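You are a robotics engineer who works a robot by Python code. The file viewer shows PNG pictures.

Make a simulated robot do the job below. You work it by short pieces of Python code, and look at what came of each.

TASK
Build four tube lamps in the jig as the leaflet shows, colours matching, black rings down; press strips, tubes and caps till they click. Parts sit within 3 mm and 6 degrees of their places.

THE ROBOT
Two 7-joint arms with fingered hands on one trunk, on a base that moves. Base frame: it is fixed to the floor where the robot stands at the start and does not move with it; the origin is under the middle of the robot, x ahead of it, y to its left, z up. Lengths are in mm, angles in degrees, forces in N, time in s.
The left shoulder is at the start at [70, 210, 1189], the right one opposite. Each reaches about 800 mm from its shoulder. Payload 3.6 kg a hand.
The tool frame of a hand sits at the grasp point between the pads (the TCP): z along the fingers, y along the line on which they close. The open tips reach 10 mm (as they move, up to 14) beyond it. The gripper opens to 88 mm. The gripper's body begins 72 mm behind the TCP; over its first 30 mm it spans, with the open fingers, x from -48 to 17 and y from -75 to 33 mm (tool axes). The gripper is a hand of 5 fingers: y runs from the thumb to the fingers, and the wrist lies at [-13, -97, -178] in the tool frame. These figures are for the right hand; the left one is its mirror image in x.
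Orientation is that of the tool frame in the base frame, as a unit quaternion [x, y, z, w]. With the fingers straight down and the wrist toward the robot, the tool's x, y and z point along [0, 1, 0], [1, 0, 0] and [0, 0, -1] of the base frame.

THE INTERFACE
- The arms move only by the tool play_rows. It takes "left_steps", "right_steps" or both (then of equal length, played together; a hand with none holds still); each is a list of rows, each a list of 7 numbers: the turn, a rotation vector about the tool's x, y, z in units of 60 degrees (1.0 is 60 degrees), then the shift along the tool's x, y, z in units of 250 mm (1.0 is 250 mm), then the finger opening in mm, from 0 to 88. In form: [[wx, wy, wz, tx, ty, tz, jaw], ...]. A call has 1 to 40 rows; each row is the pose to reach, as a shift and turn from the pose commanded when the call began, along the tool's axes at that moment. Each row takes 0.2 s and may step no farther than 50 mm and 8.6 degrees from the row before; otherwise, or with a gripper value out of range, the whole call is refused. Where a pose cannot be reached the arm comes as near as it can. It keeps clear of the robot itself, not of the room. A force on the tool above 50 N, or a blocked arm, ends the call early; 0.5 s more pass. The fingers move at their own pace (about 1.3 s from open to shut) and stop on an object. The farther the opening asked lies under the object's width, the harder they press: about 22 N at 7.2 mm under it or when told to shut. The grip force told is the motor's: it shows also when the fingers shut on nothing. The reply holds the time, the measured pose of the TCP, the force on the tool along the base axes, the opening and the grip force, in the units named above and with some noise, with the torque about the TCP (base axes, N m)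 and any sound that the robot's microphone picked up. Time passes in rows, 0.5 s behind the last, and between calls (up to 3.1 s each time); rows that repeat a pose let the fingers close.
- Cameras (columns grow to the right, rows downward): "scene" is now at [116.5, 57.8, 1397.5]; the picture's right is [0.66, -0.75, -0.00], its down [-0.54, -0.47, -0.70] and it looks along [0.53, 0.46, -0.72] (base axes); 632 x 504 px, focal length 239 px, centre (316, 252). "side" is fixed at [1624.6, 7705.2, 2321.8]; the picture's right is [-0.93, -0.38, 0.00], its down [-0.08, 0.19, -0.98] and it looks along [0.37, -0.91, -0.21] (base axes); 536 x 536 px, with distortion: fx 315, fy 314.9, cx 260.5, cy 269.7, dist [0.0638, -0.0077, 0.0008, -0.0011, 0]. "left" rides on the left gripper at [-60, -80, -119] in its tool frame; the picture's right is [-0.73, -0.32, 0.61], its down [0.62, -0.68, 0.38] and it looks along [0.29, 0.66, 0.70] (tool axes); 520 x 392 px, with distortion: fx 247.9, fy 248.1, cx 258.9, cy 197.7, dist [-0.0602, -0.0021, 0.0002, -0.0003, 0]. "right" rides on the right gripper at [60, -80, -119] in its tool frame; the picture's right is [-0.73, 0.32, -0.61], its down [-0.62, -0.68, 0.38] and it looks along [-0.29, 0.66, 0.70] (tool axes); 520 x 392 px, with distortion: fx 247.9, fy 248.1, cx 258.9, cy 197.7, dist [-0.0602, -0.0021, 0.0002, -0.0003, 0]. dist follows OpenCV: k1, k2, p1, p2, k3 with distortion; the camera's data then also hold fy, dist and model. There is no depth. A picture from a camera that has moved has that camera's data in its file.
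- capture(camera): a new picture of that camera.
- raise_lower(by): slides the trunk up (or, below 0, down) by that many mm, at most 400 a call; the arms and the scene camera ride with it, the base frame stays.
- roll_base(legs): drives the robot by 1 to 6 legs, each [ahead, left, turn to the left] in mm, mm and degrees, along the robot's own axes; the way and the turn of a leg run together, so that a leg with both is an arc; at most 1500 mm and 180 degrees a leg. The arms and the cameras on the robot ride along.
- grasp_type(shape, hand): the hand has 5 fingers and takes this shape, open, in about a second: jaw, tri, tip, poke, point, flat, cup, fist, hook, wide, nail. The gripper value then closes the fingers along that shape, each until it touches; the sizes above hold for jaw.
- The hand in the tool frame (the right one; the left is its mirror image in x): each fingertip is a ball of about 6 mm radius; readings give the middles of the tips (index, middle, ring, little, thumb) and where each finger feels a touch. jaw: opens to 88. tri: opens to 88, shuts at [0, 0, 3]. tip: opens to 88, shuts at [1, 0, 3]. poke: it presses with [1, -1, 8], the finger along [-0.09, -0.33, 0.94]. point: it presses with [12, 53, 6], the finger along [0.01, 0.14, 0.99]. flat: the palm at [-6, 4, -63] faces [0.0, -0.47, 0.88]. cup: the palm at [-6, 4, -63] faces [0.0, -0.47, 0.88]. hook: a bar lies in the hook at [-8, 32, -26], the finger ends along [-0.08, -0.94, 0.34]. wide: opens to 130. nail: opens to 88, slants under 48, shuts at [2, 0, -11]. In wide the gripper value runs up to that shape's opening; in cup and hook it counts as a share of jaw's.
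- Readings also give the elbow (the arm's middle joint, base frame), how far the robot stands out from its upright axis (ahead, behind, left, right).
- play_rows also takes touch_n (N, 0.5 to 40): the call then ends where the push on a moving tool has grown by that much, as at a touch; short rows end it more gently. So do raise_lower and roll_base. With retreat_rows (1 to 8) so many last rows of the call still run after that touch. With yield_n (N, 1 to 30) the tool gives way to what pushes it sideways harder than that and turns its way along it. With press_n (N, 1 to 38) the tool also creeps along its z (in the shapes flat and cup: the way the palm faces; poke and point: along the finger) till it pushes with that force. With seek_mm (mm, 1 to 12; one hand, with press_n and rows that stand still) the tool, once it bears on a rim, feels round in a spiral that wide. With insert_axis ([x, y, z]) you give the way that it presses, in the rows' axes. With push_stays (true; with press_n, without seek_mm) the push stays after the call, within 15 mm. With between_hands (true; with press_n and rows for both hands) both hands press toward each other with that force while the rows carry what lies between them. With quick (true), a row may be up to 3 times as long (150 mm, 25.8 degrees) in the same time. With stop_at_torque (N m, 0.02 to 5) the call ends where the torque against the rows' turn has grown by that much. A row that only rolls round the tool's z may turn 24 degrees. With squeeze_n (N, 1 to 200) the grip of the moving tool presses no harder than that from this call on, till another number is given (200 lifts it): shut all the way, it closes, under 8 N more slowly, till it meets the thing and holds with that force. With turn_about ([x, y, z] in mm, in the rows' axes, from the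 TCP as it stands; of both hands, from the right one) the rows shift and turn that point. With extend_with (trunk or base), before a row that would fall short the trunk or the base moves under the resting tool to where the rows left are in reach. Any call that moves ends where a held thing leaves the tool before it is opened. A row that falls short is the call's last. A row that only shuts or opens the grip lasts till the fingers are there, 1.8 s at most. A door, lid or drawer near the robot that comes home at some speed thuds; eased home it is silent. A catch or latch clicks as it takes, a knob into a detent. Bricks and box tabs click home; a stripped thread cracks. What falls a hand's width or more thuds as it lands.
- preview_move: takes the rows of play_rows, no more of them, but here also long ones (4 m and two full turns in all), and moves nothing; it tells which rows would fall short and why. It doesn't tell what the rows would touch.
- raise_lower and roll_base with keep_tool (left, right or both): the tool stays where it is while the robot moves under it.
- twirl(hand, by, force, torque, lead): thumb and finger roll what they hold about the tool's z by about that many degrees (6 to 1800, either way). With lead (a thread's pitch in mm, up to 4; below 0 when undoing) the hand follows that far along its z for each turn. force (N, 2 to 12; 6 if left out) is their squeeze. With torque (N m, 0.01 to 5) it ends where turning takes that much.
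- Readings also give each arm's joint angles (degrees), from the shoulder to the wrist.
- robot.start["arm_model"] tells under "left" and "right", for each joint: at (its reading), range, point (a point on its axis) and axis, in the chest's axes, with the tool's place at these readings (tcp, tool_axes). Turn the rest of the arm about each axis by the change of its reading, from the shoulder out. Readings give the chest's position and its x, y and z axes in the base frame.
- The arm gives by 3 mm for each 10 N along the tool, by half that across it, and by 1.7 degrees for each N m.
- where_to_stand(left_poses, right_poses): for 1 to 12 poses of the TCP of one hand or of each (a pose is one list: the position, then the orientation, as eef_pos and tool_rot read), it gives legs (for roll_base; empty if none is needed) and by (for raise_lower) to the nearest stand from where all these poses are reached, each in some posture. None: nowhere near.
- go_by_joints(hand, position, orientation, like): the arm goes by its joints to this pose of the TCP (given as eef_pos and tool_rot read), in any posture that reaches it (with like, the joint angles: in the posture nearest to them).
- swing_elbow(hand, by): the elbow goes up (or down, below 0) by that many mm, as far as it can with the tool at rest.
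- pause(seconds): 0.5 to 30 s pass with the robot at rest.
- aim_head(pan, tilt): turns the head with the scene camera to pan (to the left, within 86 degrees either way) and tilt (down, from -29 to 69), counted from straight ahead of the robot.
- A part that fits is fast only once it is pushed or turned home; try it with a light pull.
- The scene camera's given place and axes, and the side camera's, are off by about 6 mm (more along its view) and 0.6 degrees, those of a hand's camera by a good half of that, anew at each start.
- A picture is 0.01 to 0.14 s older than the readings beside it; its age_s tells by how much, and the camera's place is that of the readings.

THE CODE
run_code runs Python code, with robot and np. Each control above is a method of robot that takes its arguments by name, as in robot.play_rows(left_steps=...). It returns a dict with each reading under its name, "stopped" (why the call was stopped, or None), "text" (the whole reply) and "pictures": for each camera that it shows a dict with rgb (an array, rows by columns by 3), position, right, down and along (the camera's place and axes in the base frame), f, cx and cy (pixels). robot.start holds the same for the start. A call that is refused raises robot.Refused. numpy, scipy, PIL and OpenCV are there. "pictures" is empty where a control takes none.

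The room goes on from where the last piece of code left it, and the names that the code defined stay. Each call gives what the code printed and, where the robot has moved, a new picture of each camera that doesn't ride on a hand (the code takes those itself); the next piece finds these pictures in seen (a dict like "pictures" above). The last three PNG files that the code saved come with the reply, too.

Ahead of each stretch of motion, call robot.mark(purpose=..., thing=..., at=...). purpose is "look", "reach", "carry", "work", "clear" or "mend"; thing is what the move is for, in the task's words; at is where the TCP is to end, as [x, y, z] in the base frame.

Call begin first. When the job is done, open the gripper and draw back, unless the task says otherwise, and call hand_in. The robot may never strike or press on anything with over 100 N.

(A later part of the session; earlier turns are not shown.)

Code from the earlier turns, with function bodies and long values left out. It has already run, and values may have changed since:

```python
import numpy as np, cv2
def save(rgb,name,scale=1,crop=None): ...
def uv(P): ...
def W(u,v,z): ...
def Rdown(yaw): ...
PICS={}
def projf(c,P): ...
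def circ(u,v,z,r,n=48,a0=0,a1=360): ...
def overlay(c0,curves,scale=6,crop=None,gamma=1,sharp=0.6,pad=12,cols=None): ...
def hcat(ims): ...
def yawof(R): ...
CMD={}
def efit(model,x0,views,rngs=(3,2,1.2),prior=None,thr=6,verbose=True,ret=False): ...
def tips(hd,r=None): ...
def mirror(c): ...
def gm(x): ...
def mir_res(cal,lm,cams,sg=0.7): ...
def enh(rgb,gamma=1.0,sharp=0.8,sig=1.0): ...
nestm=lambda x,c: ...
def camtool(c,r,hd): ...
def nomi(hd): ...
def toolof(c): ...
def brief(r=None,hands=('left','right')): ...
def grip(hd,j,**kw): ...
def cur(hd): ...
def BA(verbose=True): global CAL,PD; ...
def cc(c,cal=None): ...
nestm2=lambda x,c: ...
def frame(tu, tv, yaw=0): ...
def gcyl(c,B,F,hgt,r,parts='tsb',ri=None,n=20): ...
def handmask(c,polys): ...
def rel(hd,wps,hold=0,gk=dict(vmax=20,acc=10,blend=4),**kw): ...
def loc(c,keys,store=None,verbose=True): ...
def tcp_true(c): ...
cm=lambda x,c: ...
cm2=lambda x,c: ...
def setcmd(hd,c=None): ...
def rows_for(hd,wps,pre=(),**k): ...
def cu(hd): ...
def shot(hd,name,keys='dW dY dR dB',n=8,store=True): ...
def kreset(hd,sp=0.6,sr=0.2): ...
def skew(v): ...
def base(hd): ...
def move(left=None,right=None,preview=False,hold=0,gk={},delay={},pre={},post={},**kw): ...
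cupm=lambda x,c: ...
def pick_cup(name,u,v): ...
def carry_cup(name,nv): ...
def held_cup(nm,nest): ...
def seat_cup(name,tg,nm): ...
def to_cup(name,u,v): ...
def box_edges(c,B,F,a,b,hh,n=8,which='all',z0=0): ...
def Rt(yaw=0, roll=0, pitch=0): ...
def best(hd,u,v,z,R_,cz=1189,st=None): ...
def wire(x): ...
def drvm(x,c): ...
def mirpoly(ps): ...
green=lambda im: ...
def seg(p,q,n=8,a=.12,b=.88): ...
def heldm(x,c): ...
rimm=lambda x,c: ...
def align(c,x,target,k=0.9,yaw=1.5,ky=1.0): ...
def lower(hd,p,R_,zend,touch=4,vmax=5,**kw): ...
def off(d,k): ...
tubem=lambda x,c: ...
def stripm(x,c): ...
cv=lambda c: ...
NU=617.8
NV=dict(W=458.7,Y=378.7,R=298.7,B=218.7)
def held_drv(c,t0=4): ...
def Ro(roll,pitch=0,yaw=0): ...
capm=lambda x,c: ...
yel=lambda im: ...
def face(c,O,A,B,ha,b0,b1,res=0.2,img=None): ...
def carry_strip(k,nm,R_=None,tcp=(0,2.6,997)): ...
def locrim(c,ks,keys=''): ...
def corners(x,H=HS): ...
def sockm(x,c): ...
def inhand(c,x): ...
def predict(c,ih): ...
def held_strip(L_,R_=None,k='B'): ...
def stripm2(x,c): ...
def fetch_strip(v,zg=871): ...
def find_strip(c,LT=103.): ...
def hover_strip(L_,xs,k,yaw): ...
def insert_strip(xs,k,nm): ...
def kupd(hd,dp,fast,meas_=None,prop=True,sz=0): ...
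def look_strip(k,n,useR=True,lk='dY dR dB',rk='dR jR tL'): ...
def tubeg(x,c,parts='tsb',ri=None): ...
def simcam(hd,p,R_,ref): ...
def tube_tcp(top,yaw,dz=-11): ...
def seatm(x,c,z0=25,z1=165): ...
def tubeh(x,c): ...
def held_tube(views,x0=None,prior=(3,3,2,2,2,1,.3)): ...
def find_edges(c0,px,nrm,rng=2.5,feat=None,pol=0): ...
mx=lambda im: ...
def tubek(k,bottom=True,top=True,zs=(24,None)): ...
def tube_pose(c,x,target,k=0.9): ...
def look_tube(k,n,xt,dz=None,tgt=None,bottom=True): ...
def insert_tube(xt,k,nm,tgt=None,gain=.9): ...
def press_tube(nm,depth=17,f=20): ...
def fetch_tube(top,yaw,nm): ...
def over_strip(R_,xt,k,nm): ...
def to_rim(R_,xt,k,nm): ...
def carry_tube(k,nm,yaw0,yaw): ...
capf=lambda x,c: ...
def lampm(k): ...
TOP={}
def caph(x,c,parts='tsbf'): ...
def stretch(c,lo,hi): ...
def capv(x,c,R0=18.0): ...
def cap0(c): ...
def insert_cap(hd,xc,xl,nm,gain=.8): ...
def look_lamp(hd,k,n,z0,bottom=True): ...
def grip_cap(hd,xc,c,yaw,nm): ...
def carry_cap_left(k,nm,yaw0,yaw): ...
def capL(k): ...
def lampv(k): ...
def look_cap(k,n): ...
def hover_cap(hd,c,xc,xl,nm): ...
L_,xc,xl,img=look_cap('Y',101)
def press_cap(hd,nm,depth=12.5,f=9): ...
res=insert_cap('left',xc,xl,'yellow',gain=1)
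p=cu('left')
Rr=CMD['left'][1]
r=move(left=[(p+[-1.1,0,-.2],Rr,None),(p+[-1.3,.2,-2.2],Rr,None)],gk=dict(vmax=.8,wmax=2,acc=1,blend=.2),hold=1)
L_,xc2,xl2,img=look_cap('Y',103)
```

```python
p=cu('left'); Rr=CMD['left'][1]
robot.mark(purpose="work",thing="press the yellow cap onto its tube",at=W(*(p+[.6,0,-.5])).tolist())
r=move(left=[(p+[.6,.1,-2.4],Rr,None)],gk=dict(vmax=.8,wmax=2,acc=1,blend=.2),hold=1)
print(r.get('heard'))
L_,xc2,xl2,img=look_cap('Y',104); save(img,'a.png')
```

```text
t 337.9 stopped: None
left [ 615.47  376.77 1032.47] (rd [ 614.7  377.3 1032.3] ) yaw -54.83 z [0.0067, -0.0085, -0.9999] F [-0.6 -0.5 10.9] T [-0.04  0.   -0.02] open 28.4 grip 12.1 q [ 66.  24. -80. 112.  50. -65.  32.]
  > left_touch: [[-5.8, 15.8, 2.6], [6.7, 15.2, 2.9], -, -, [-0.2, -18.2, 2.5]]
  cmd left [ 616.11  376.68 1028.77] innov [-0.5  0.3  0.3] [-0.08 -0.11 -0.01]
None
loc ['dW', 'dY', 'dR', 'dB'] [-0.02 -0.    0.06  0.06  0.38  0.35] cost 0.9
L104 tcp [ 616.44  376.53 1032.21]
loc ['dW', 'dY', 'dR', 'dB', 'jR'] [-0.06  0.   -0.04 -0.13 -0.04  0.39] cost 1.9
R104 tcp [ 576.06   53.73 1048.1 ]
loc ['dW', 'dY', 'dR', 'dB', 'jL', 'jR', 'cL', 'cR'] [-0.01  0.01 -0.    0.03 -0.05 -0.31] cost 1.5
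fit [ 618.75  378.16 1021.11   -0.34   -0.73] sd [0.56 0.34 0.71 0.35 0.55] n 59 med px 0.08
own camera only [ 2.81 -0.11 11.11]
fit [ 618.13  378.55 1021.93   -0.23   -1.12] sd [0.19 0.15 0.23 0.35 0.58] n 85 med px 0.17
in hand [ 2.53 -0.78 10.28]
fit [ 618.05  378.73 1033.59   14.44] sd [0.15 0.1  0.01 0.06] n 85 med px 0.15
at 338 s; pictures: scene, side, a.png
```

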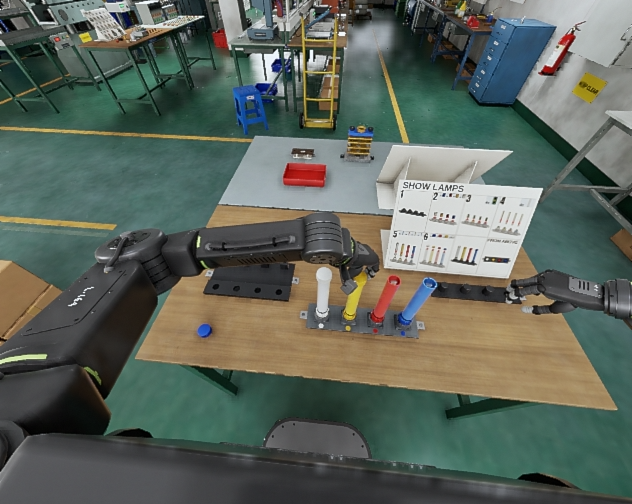

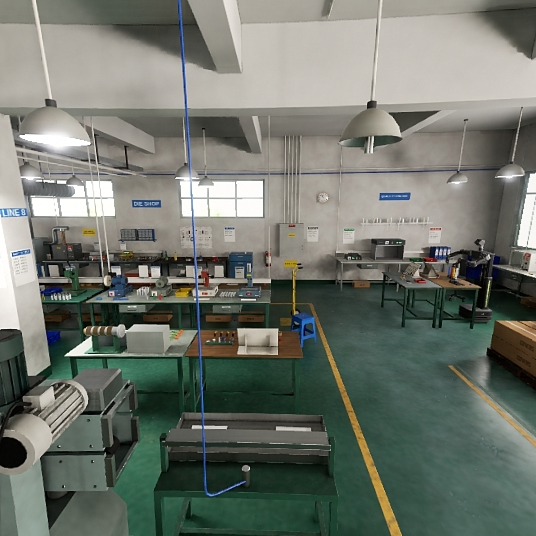

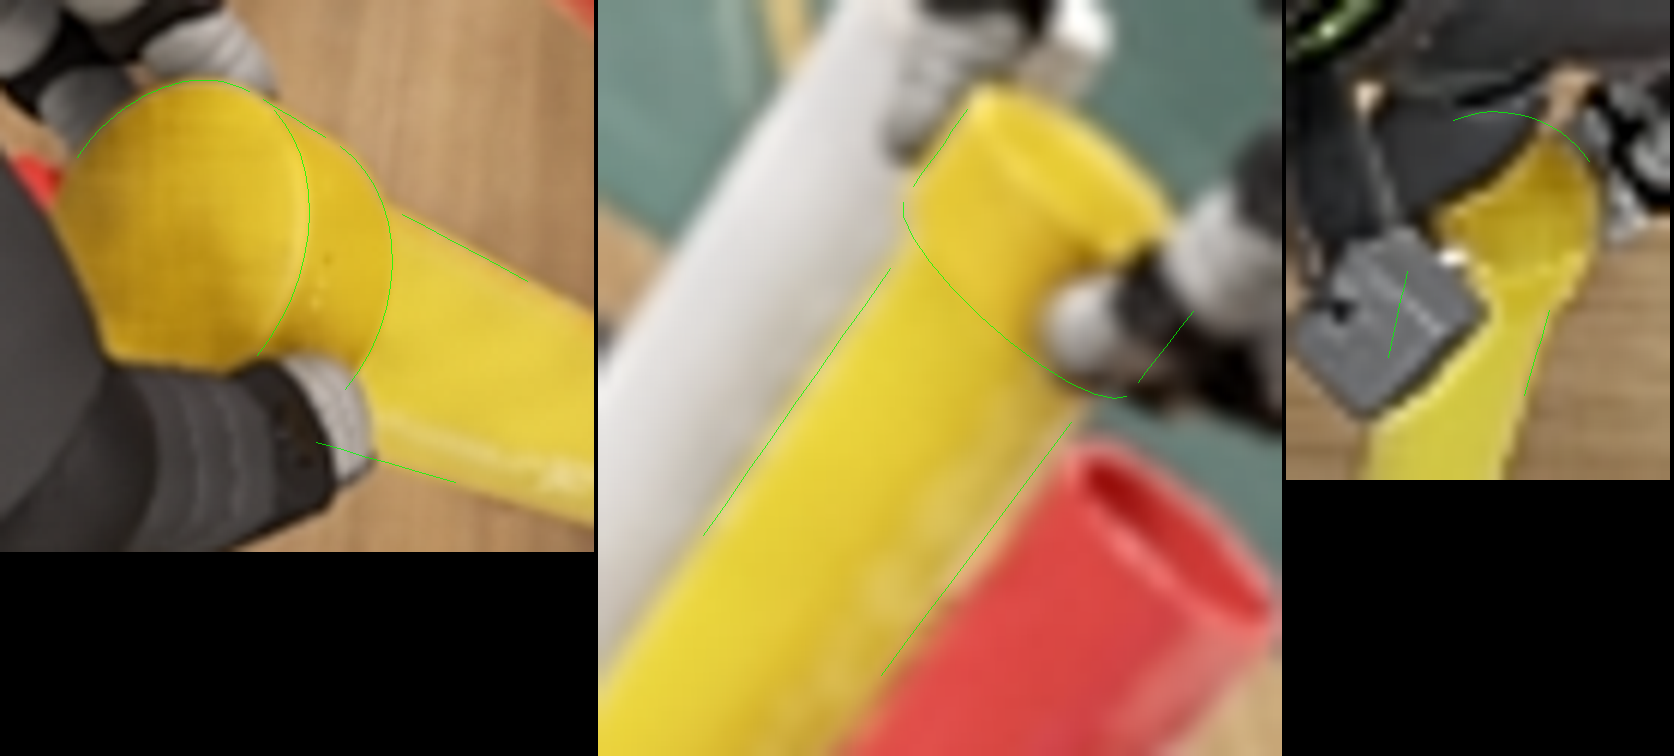

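```python
p=cu('left'); Rr=CMD['left'][1]
robot.mark(purpose="work",thing="press the yellow cap onto its tube",at=W(*(p+[0,0,-.5])).tolist())
r=move(left=[(p+[0,.1,-2.2],Rr,None)],gk=dict(vmax=.8,wmax=2,acc=1,blend=.2),hold=1,squeeze_n=16)
print(r.get('heard'))
L_,xc2,xl2,img=look_cap('Y',105); save(img,'a.png')
```

```text
t 338.8 stopped: None
left [ 615.73  377.14 1031.55] (rd [ 615.2  378.  1032.1] ) yaw -54.88 z [0.0084, -0.0107, -0.9999] F [ 0.4 -1.  12.2] T [-0.02 -0.05  0.05] open 27.7 grip 16.6 q [ 66.  24. -80. 112.  50. -64.  32.]
  > left_touch: [[-6.0, 15.5, 2.7], [6.7, 15.9, 2.9], -, -, [1.5, -17.5, 2.5]]
  > heard: snap
  cmd left [ 616.07  376.83 1026.77] innov [-0.5  0.7  1.1] [-0.19 -0.19 -0.06]
snap
loc ['dW', 'dY', 'dR', 'dB'] [-0.09  0.03 -0.04  0.19  0.28 -0.33] cost 1.0
L105 tcp [ 615.89  376.88 1030.9 ]
loc ['dW', 'dY', 'dR', 'dB', 'jR'] [-0.05 -0.   -0.06 -0.1   0.    0.4 ] cost 1.8
R105 tcp [ 575.93   53.76 1048.22]
loc ['dW', 'dY', 'dR', 'dB', 'jL', 'jR', 'cL', 'cR'] [-0.03 -0.   -0.04  0.   -0.04 -0.34] cost 2.4
fit [ 618.55  378.55 1020.05   -0.55    0.75] sd [0.54 0.33 0.67 0.4  0.67] n 59 med px 0.13
own camera only [ 3.13  0.04 10.85]
fit [ 617.67  379.06 1021.18   -0.34    0.51] sd [0.17 0.14 0.22 0.36 0.54] n 83 med px 0.18
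in hand [ 2.71 -0.88  9.71]
fit [ 617.76  379.14 1033.59   14.52] sd [0.16 0.09 0.01 0.05] n 84 med px 0.17
at 339 s; pictures: scene, side, a.png
```

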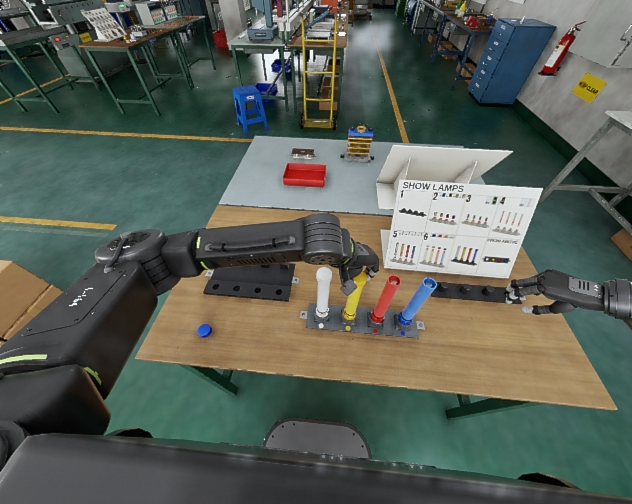

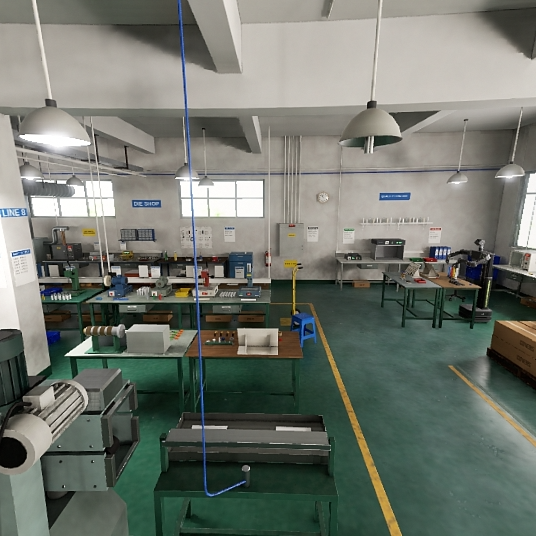

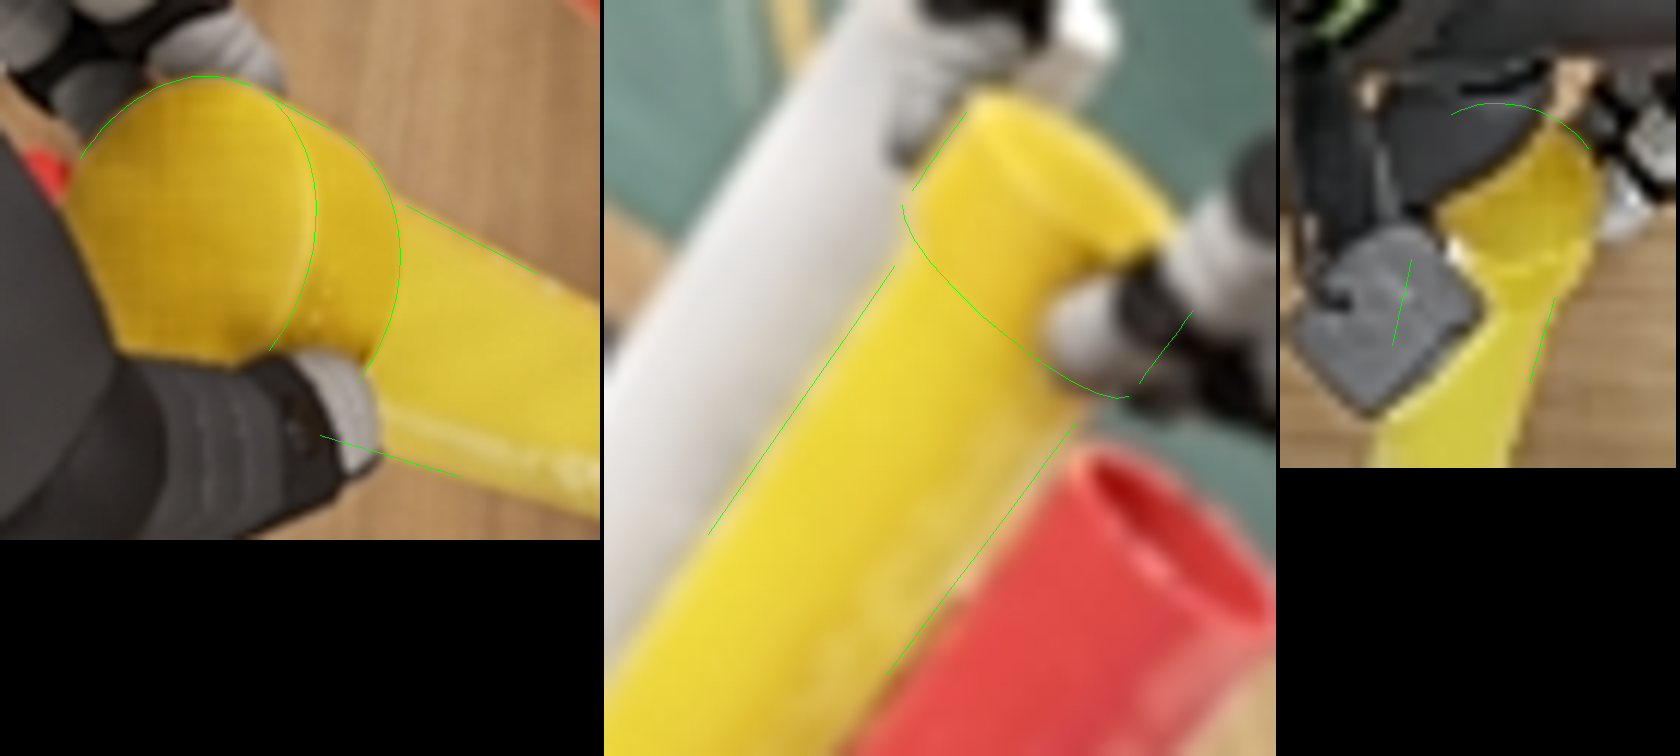

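```python
def pull_check(k,nm,n,up=10):
    p=cu('left'); Rr=CMD['left'][1]; R0_=PICS['R%d'%(n-1)]
    robot.mark(purpose="work",thing="try the %s lamp's fits with a light pull"%nm,at=W(*(p+[0,0,up])).tolist())
    r=move(left=[(p+[.3,-.3,up],Rr,None)],gk=dict(vmax=2.5,acc=2.5),hold=1)
    R1=shot('right','R%d'%n,'dW dY dR dB jR',store=False); q=projf(cc(R1),W(NU,NV[k],850)).astype(int).ravel(); cr=(q[0]-24,q[1]-24,q[0]+24,q[1]+24)
    save(hcat([overlay(c,[circ(NU,NV[k],850.2,18.2)],18,crop=cr,gamma=.9) for c in (R0_,R1)]),'a.png')
    return r.get('heard')
print(pull_check('Y','yellow',106))
```

```text
t 340.2 stopped: None
left [ 617.61  377.44 1035.32] (rd [ 617.9  377.9 1035.4] ) yaw -54.77 z [0.0052, -0.0072, -1.0] F [ 0.8  0.4 -1.5] T [-0.04 -0.05 -0.01] open 26.7 grip 15.3 q [ 66.  24. -80. 112.  50. -65.  32.]
  > left_touch: [[-5.9, 14.2, 3.9], [7.4, 16.3, 3.2], -, -, [0.8, -18.4, 2.1]]
  cmd left [ 616.75  376.8  1036.03] innov [ 1.2  0.9 -1.5] [0.03 0.02 0.06]
loc ['dW', 'dY', 'dR', 'dB', 'jR'] [ 0.01  0.14 -0.1   0.84  0.01  0.54] cost 3.6
R106 tcp [ 576.83   53.92 1047.21]
None
at 340 s; pictures: scene, side, a.png
```

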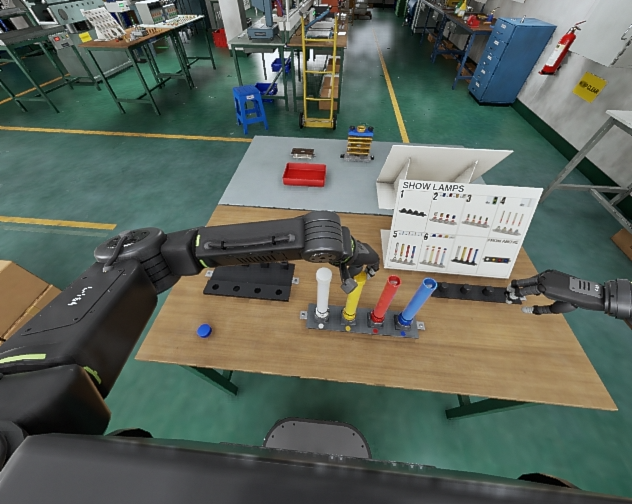

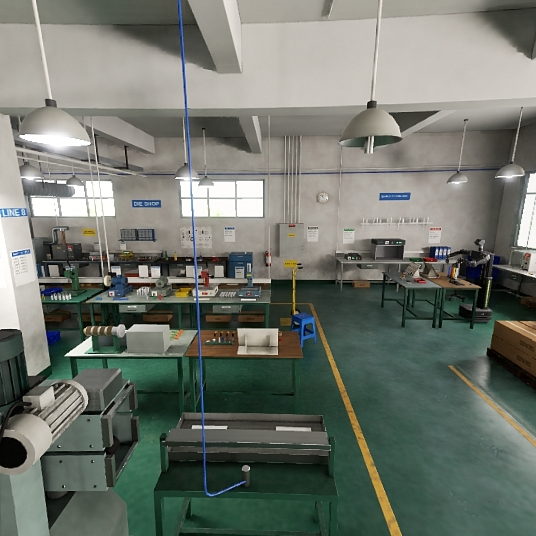

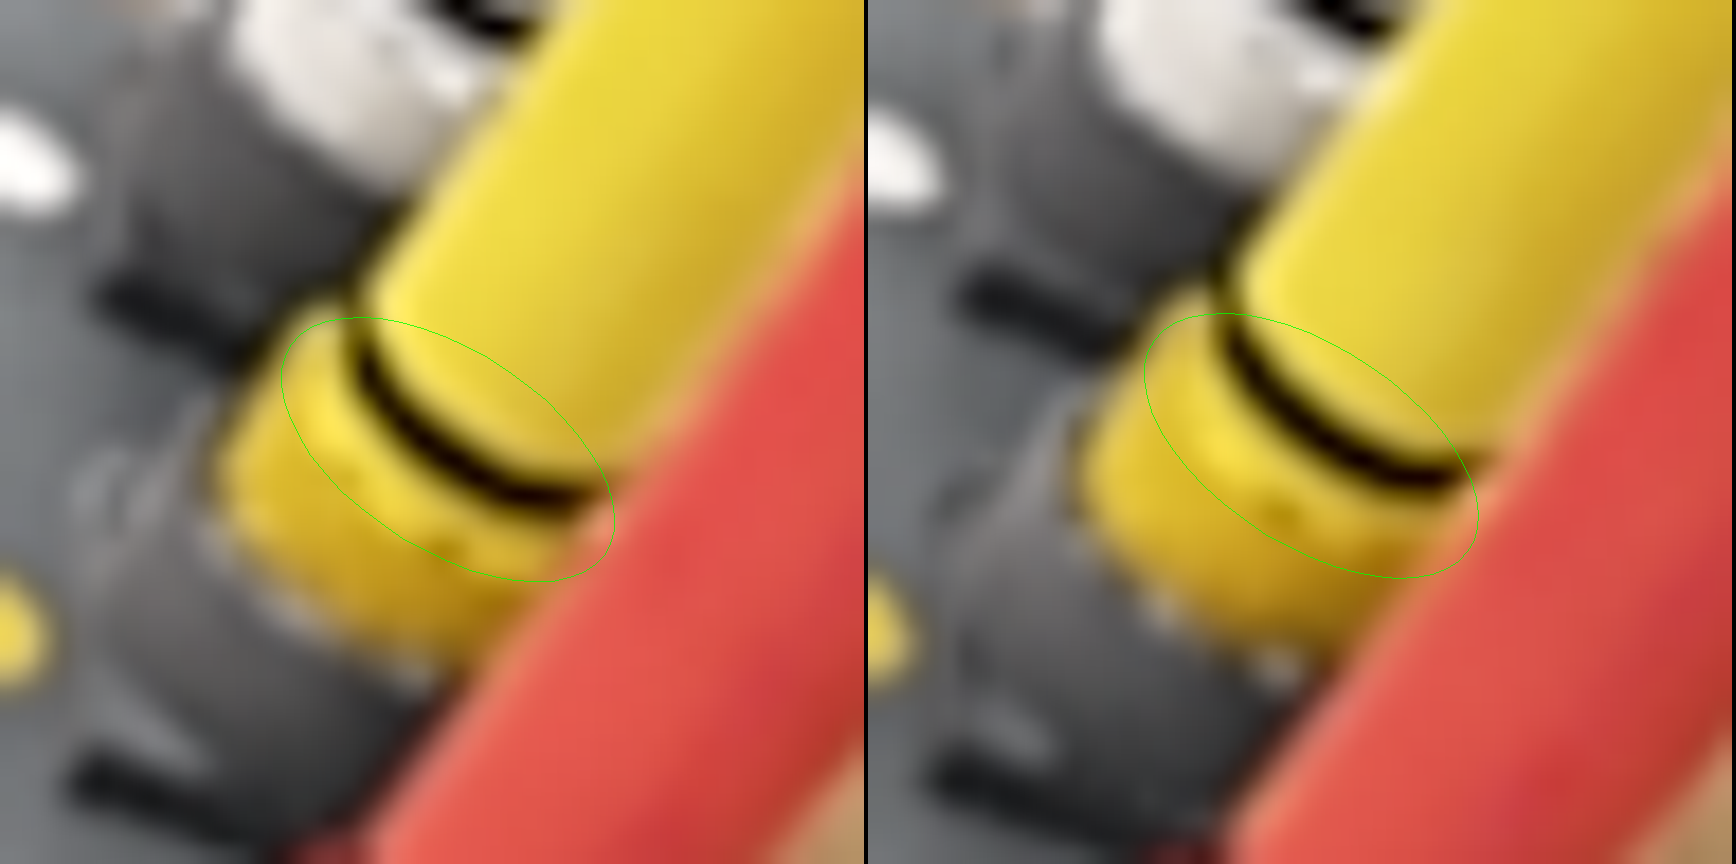

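```python
def set_back(nm):
    p=cu('left'); Rr=CMD['left'][1]
    robot.mark(purpose="work",thing="set the %s lamp back in its nest"%nm,at=W(*(p+[0,0,-3.5])).tolist())
    return move(left=[(p+[-.3,-.1,-5],Rr,None)],gk=dict(vmax=1.6,acc=2),touch_n=3)
r=set_back('yellow')
p=cu('left'); Rr=CMD['left'][1]; yaw=-5; G=Rdown(yaw); g=tube_tcp((539.6,797,811),yaw,0)
robot.mark(purpose="reach",thing="blue cap",at=W(*g).tolist())
mv=dict(left=[(p+[0,0,52],Rr,48),((590,570,1080),Rdown(-32),50),((g[0]+5,g[1]-25,985),Rdown(-10),52),((g[0],g[1],900),G,52),(g+[0,0,26],G,52)],pre=dict(left=[48]),gk=dict(blend=[22,55,40,15],acc=13))
if not r.get('heard') and 'every row is in reach' in move(**mv,preview=True)['text']:
    move(**mv,hold=1)
    L_=shot('left','L107','',store=False); R_=shot('right','R107','dW dY dR dB jR',store=False); S=shot('scene','S107','dW dY dR dB jL jR cL cR tL tR',store=False)
    xc=efit(capf,[539.6,797,815.9,18],[L_],prior=[3,3,.5,.3],rngs=(4,3,2,1.2))
    save(hcat([overlay(L_,[p for p,o in capf(xc,cc(L_))],6,gamma=.8,pad=30),overlay(R_,[],3,crop=(90,20,290,280),gamma=.8)]),'a.png')
```

```text
t 341.9 stopped: stopped in row 4 (left hand): the force on the tool changed by as much as was asked; the commanded pose now lies on the row's line, as far along as the tool got
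left [ 615.93  376.42 1033.25] (rd [ 615.4  375.9 1033.3] ) yaw -54.79 z [0.0043, -0.0063, -1.0] F [ 0.3 -0.  -0.3] T [-0.02 -0.05 -0.01] open 26.7 grip 15.3 q [ 66.  24. -80. 112.  50. -65.  33.]
  > left_touch: [[-5.7, 15.9, 3.0], [7.0, 16.7, 3.3], -, -, [1.3, -18.6, 2.6]]
  > stopped in row 4 (left hand): the force on the tool changed by as much as was asked; the commanded pose now lies on the row's line, as far along as the tool got
  cmd left [ 616.42  376.67 1033.25] innov [-0.7 -0.3  0. ] [0.08 0.06 0.02]
19 rows; every row is in reach
left 
t 347.7 stopped: None
left [538.32 797.92 836.46] (rd [537.8 797.5 836.4] ) yaw -5.16 z [-0.0009, -0.0021, -1.0] F [-0.4 -0.1 -0.4] T [-0.02 -0.02 -0.02] open 50.2 grip 0.1 q [ 35.  80. -90. 112.  -3. -29.  88.]
  cmd left [538.62 797.3  836.79] innov [-0.4  0.8 -0.5] [-0.12  0.05 -0.16]
L107 tcp [538.89 798.35 836.52]
loc ['dW', 'dY', 'dR', 'dB', 'jR'] [-0.02 -0.04 -0.05 -0.04  0.18 -0.08] cost 0.7
R107 tcp [ 577.45   55.07 1047.37]
loc ['dW', 'dY', 'dR', 'dB', 'jL', 'jR', 'cL', 'cR'] [-0.02  0.01 -0.    0.05 -0.04 -0.3 ] cost 1.6
fit [538.95 795.89 815.56  17.67] sd [0.09 0.07 0.16 0.05] n 83 med px 0.15
at 348 s; pictures: scene, side, a.png
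```

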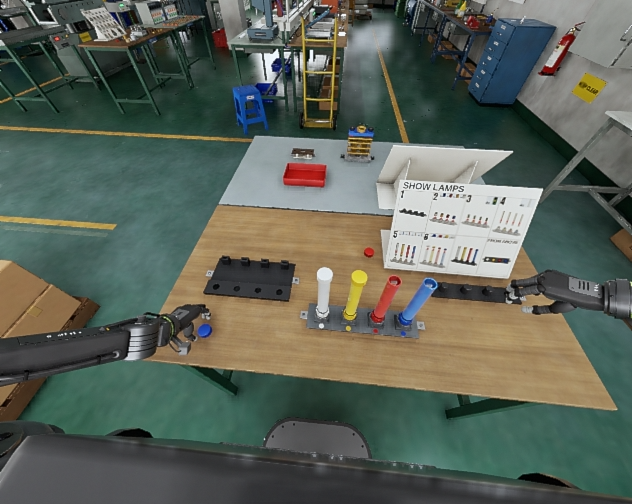

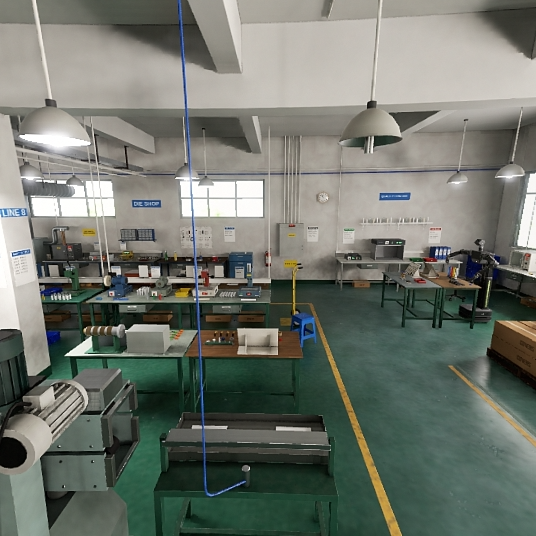

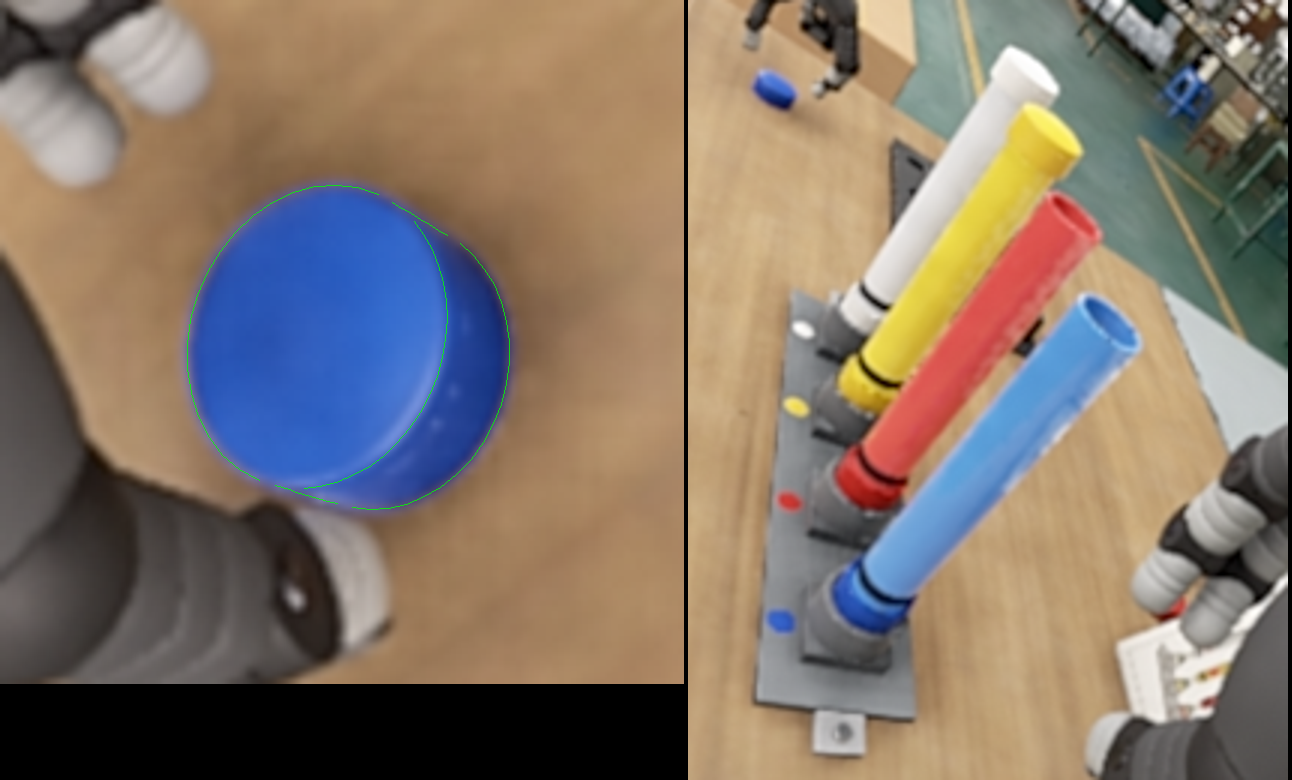

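```python
def carry_cap_left(k,nm,yaw0,yaw):
    p=cu('left'); G=Rdown(yaw); o=uv(G@[1.8,-.5,0]); tgt=np.array([TOP[k][0]-o[0]-.4,TOP[k][1]-o[1],1050]); Ri=lambda f:Rdown(yaw0+f*(yaw-yaw0))
    robot.mark(purpose="carry",thing="%s cap to the %s tube"%(nm,nm),at=W(*tgt).tolist())
    mv=dict(left=[(p+[0,0,70],Ri(0),None),((p[0]+.2*(618-p[0]),p[1]-50,1000),Ri(.12),None),((595,570,1080),Ri(.45),None),((tgt[0],tgt[1],1074),G,None),(tgt,G,None)],gk=dict(blend=[30,50,50,15],acc=12))
    if 'every row is in reach' not in move(**mv,preview=True)['text']: return False
    move(**mv,hold=1); return True
ok=grip_cap('left',xc,L_,-5,'blue')
if ok and carry_cap_left('B','blue',-5,-62):
    CH_=[np.array([1.8,-.5,12.]),np.array([0,0,-1.])]
    L_,xc,xl,img=look_cap('B',108); save(img,'a.png')
```

```text
t 350.6 stopped: None
left [537.93 796.66 811.77] (rd [538.2 796.  811.5] ) yaw -5.15 z [-0.0005, -0.0016, -1.0] F [-0.1  0.5  0. ] T [-0.03 -0.01 -0.01] open 29.3 grip 12.0 q [ 38.  76. -95. 108.  -9. -28.  94.]
  > left_touch: [[-6.2, 15.9, 3.1], [7.6, 15.8, 3.3], -, -, [-0.1, -18.2, 1.7]]
  cmd left [537.94 796.18 811.84] innov [ 0.   1.2 -0.2] [-0.09  0.03 -0.15]
[[-7.9, 19.5, 3.3], [8.0, 19.5, 2.9], [20.0, -5.7, -51.6], [30.2, -6.6, -56.1], [-0.7, -22.2, 1.7]]
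22 rows; every row is in reach
left 
t 356.0 stopped: None
left [ 617.92  216.2  1048.78] (rd [ 617.5  216.6 1048.9] ) yaw -62.08 z [-0.003, -0.0041, -1.0] F [-0.3  0.3 -0.1] T [0.04 0.02 0.03] open 29.2 grip 12.2 q [ 76.  -5. -87.  84.  58. -59.  29.]
  > left_touch: [[-5.4, 15.8, 3.3], [7.1, 16.6, 2.0], -, -, [-0.1, -17.4, 1.9]]
  cmd left [ 617.19  217.1  1049.37] innov [ 1.5 -1.5 -1.2] [-0.23  0.17 -0.08]
loc ['dR', 'dB', 'jR'] [-0.02 -0.01  0.05 -0.09  0.27  0.06] cost 0.4
L108 tcp [ 618.54  216.04 1048.58]
loc ['dW', 'dY', 'dR', 'dB', 'jR'] [-0.09  0.08 -0.05  0.19  0.21  0.39] cost 2.1
R108 tcp [ 577.09   53.62 1047.95]
loc ['dW', 'dY', 'dR', 'dB', 'jL', 'jR', 'cR'] [-0.01  0.04  0.03 -0.   -0.03 -0.17] cost 1.1
fit [ 620.33  215.31 1034.1     0.09   -0.06] sd [0.44 0.44 0.73 0.43 0.72] n 57 med px 0.15
own camera only [ 1.28  1.45 14.48]
fit [ 619.25  216.37 1035.87    0.04   -1.21] sd [0.13 0.15 0.17 0.4  0.58] n 77 med px 0.18
in hand [ 0.82  0.02 12.7 ]
fit [ 618.44  219.3  1033.61   14.45] sd [0.11 0.08 0.01 0.05] n 98 med px 0.17
at 356 s; pictures: scene, side
```

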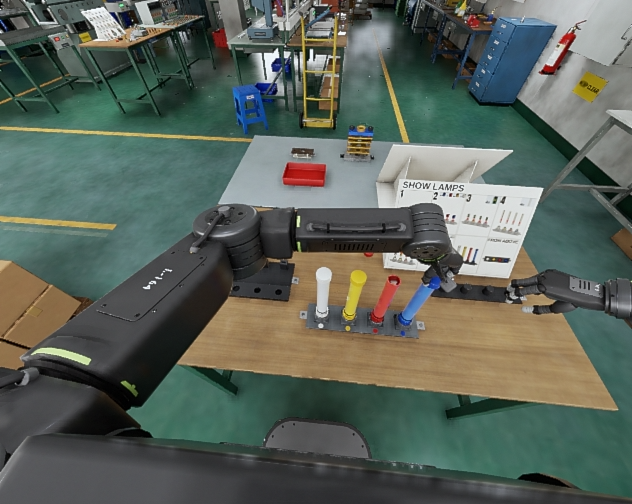

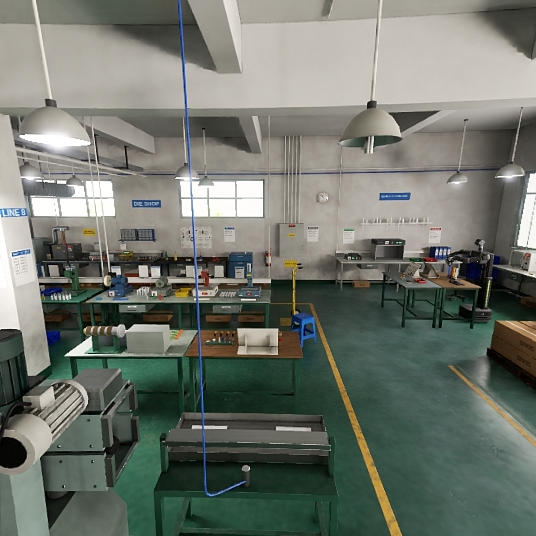

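```python
print(img.shape); save(img,'a.png',.85)
```

```text
(960, 2118, 3)
at 356 s; pictures: a.png
```

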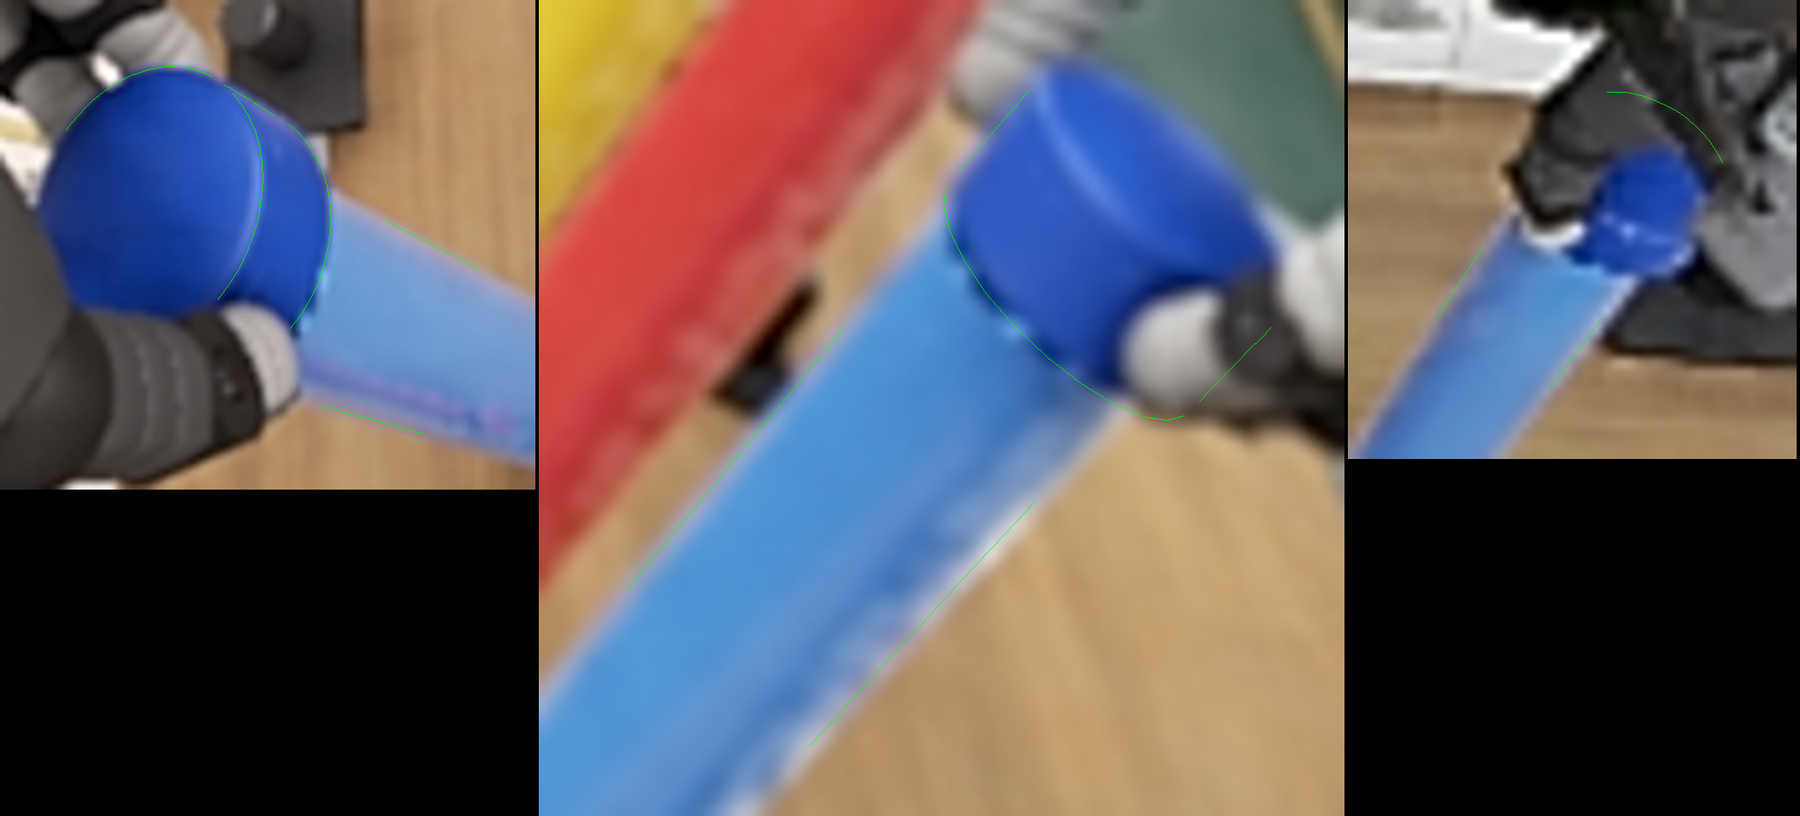

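```python
xc[4]=-.6
hover_cap('left',L_,xc,xl,'blue')
L_,xc,xl,img=look_cap('B',109); save(img,'a.png',.85)
```

```text
[-0.01  2.4  -1.26]
t 357.1 stopped: None
left [ 617.72  219.4  1048.25] (rd [ 617.   219.5 1048.2] ) yaw -62.09 z [-0.0031, -0.0036, -1.0] F [0.5 0.6 0.7] T [-0.    0.02 -0.02] open 29.2 grip 12.1 q [ 76.  -4. -87.  84.  58. -59.  30.]
  > left_touch: [[-6.0, 16.4, 2.6], [6.6, 17.3, 2.9], -, -, [-0.1, -17.7, 2.4]]
  cmd left [ 617.59  219.42 1048.17] innov [ 0.5 -0.1  0.1] [ 0.39  0.09 -0.01]
loc ['dR', 'dB', 'jR'] [ 0.01  0.03 -0.02  0.4   0.09  0.35] cost 1.3
L109 tcp [ 618.32  219.17 1047.74]
loc ['dW', 'dY', 'dR', 'dB', 'jR'] [-0.09  0.08 -0.04  0.16  0.19  0.38] cost 1.8
R109 tcp [ 577.02   53.55 1047.86]
loc ['dW', 'dY', 'dR', 'dB', 'jL', 'jR', 'cR'] [-0.01  0.03  0.03 -0.01 -0.01 -0.08] cost 1.6
fit [ 620.29  218.24 1032.94    0.21   -0.02] sd [0.35 0.32 0.57 0.36 0.58] n 58 med px 0.10
own camera only [ 1.36  1.72 14.8 ]
fit [ 619.32  219.19 1034.56    0.13   -0.89] sd [0.17 0.19 0.22 0.4  0.63] n 78 med px 0.21
in hand [ 0.94  0.43 13.18]
fit [ 618.66  219.36 1033.61   14.46] sd [0.13 0.09 0.01 0.05] n 97 med px 0.19
at 357 s; pictures: scene, side, a.png
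```

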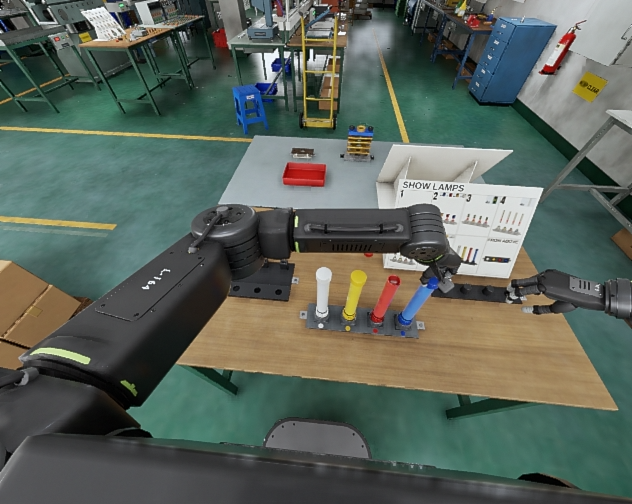

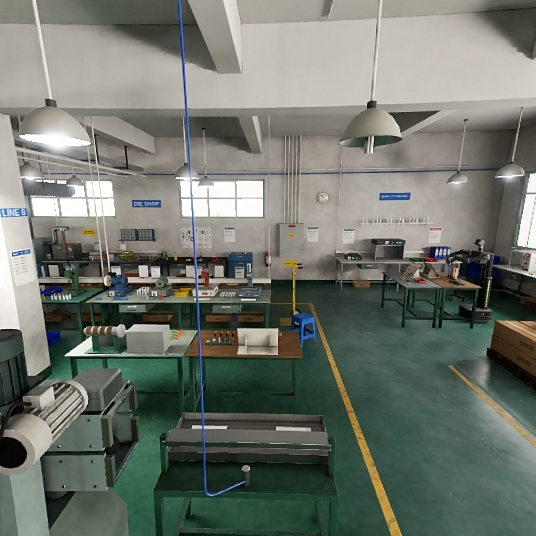

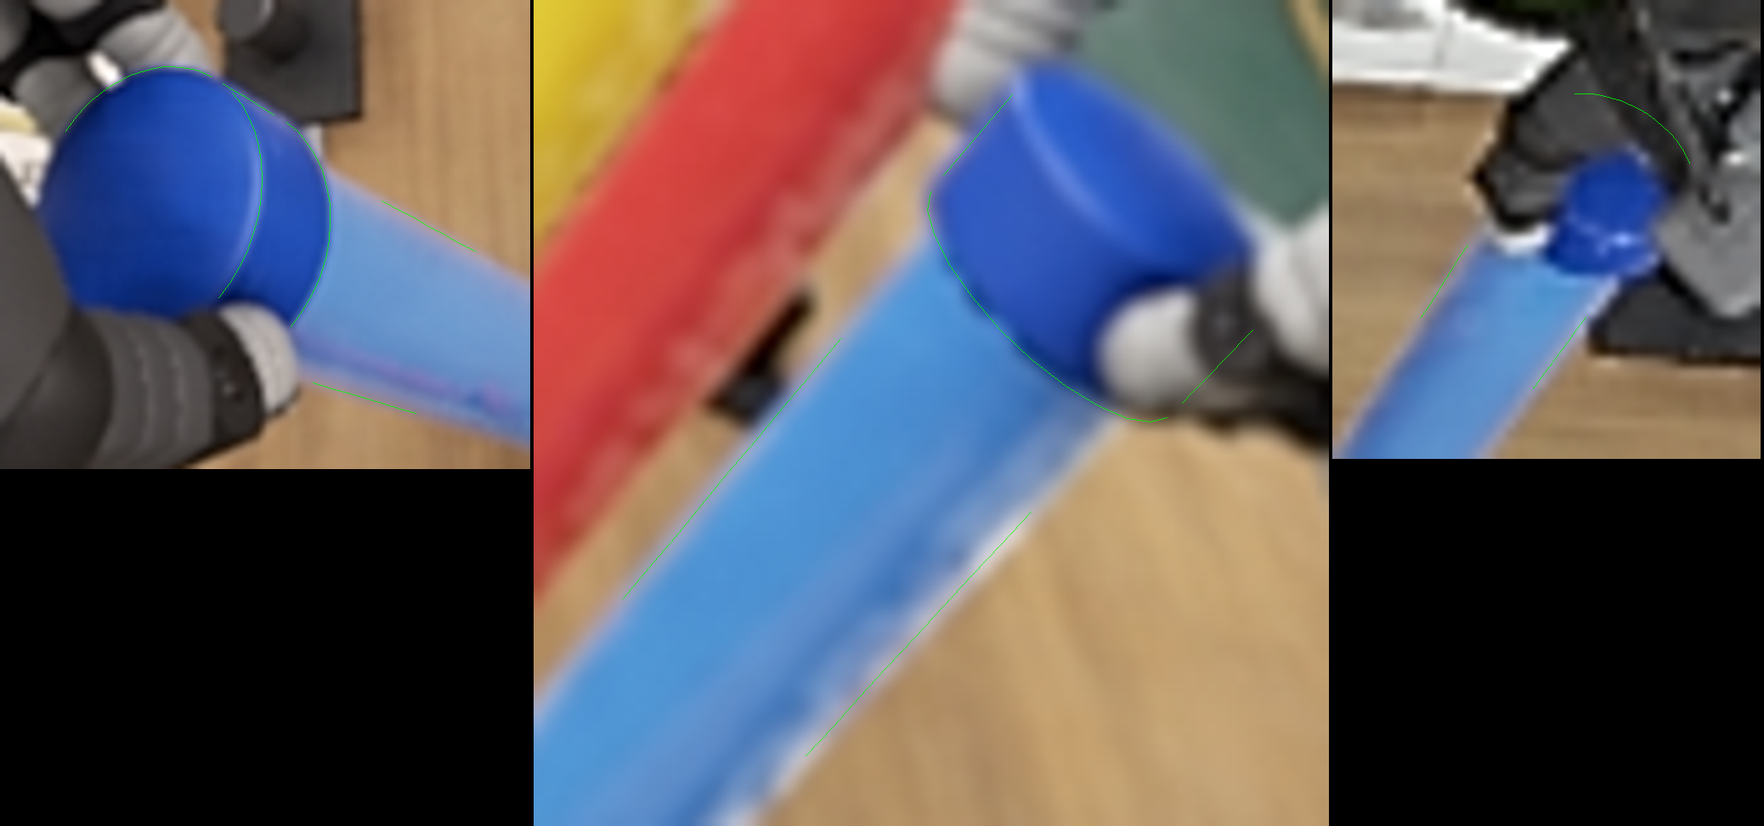

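```python
def seat_cap(xc,xl,nm):
    p=cu('left'); Rr=CMD['left'][1]; d=.9*(xl[:2]-xc[:2]); dz=1020.5-xc[2]
    robot.mark(purpose="carry",thing="%s cap onto the %s tube"%(nm,nm),at=W(*(p+[*d,dz+1])).tolist())
    r=move(left=[(p+[*d,-.3],Rr,None),(p+[*d,dz],Rr,None)],gk=dict(vmax=2,wmax=2,acc=2,blend=.2),touch_n=3)
    return p[2]-cu('left')[2]
print('went',seat_cap(xc,xl,'blue'))
L_,xc2,xl2,img=look_cap('B',110); save(img,'a.png',.85)
```

```text
t 359.7 stopped: stopped in row 8 (left hand): the force on the tool changed by as much as was asked; the commanded pose now lies on the row's line, as far along as the tool got
left [ 616.5   218.8  1035.04] (rd [ 617.1  218.6 1035.7] ) yaw -62.09 z [-0.0023, -0.0041, -1.0] F [-0.4  0.4  1.4] T [-0.03 -0.08  0.01] open 28.9 grip 11.9 q [ 75.  -4. -88.  84.  57. -58.  30.]
  > left_touch: [[-6.7, 15.9, 3.2], [7.2, 15.8, 3.6], -, -, [-0.2, -17.8, 1.1]]
  > stopped in row 8 (left hand): the force on the tool changed by as much as was asked; the commanded pose now lies on the row's line, as far along as the tool got
  cmd left [ 616.77  219.25 1035.04] innov [-0.5 -0.8  0. ] [ 0.17  0.   -0.01]
went 13.134464672881904
loc ['dR', 'dB', 'jR'] [-0.07 -0.07  0.05 -0.36  0.49  0.1 ] cost 1.2
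L110 tcp [ 616.58  219.58 1034.43]
loc ['dW', 'dY', 'dR', 'dB', 'jR'] [-0.09  0.07 -0.05  0.15  0.18  0.39] cost 2.1
R110 tcp [ 577.12   53.62 1047.81]
loc ['dW', 'dY', 'dR', 'dB', 'jL', 'jR', 'cR'] [-0.    0.03  0.04 -0.01 -0.01 -0.13] cost 0.9
fit [ 618.02  219.34 1020.75    0.1    -0.3 ] sd [0.4  0.36 0.61 0.38 0.67] n 57 med px 0.10
own camera only [ 1.17  0.85 13.68]
fit [ 617.58  219.82 1021.47    0.05   -1.02] sd [0.12 0.14 0.16 0.38 0.61] n 73 med px 0.13
in hand [ 1.01  0.21 12.96]
fit [ 617.55  219.64 1033.61   14.4 ] sd [0.12 0.09 0.01 0.05] n 96 med px 0.19
at 360 s; pictures: scene, side, a.png
```

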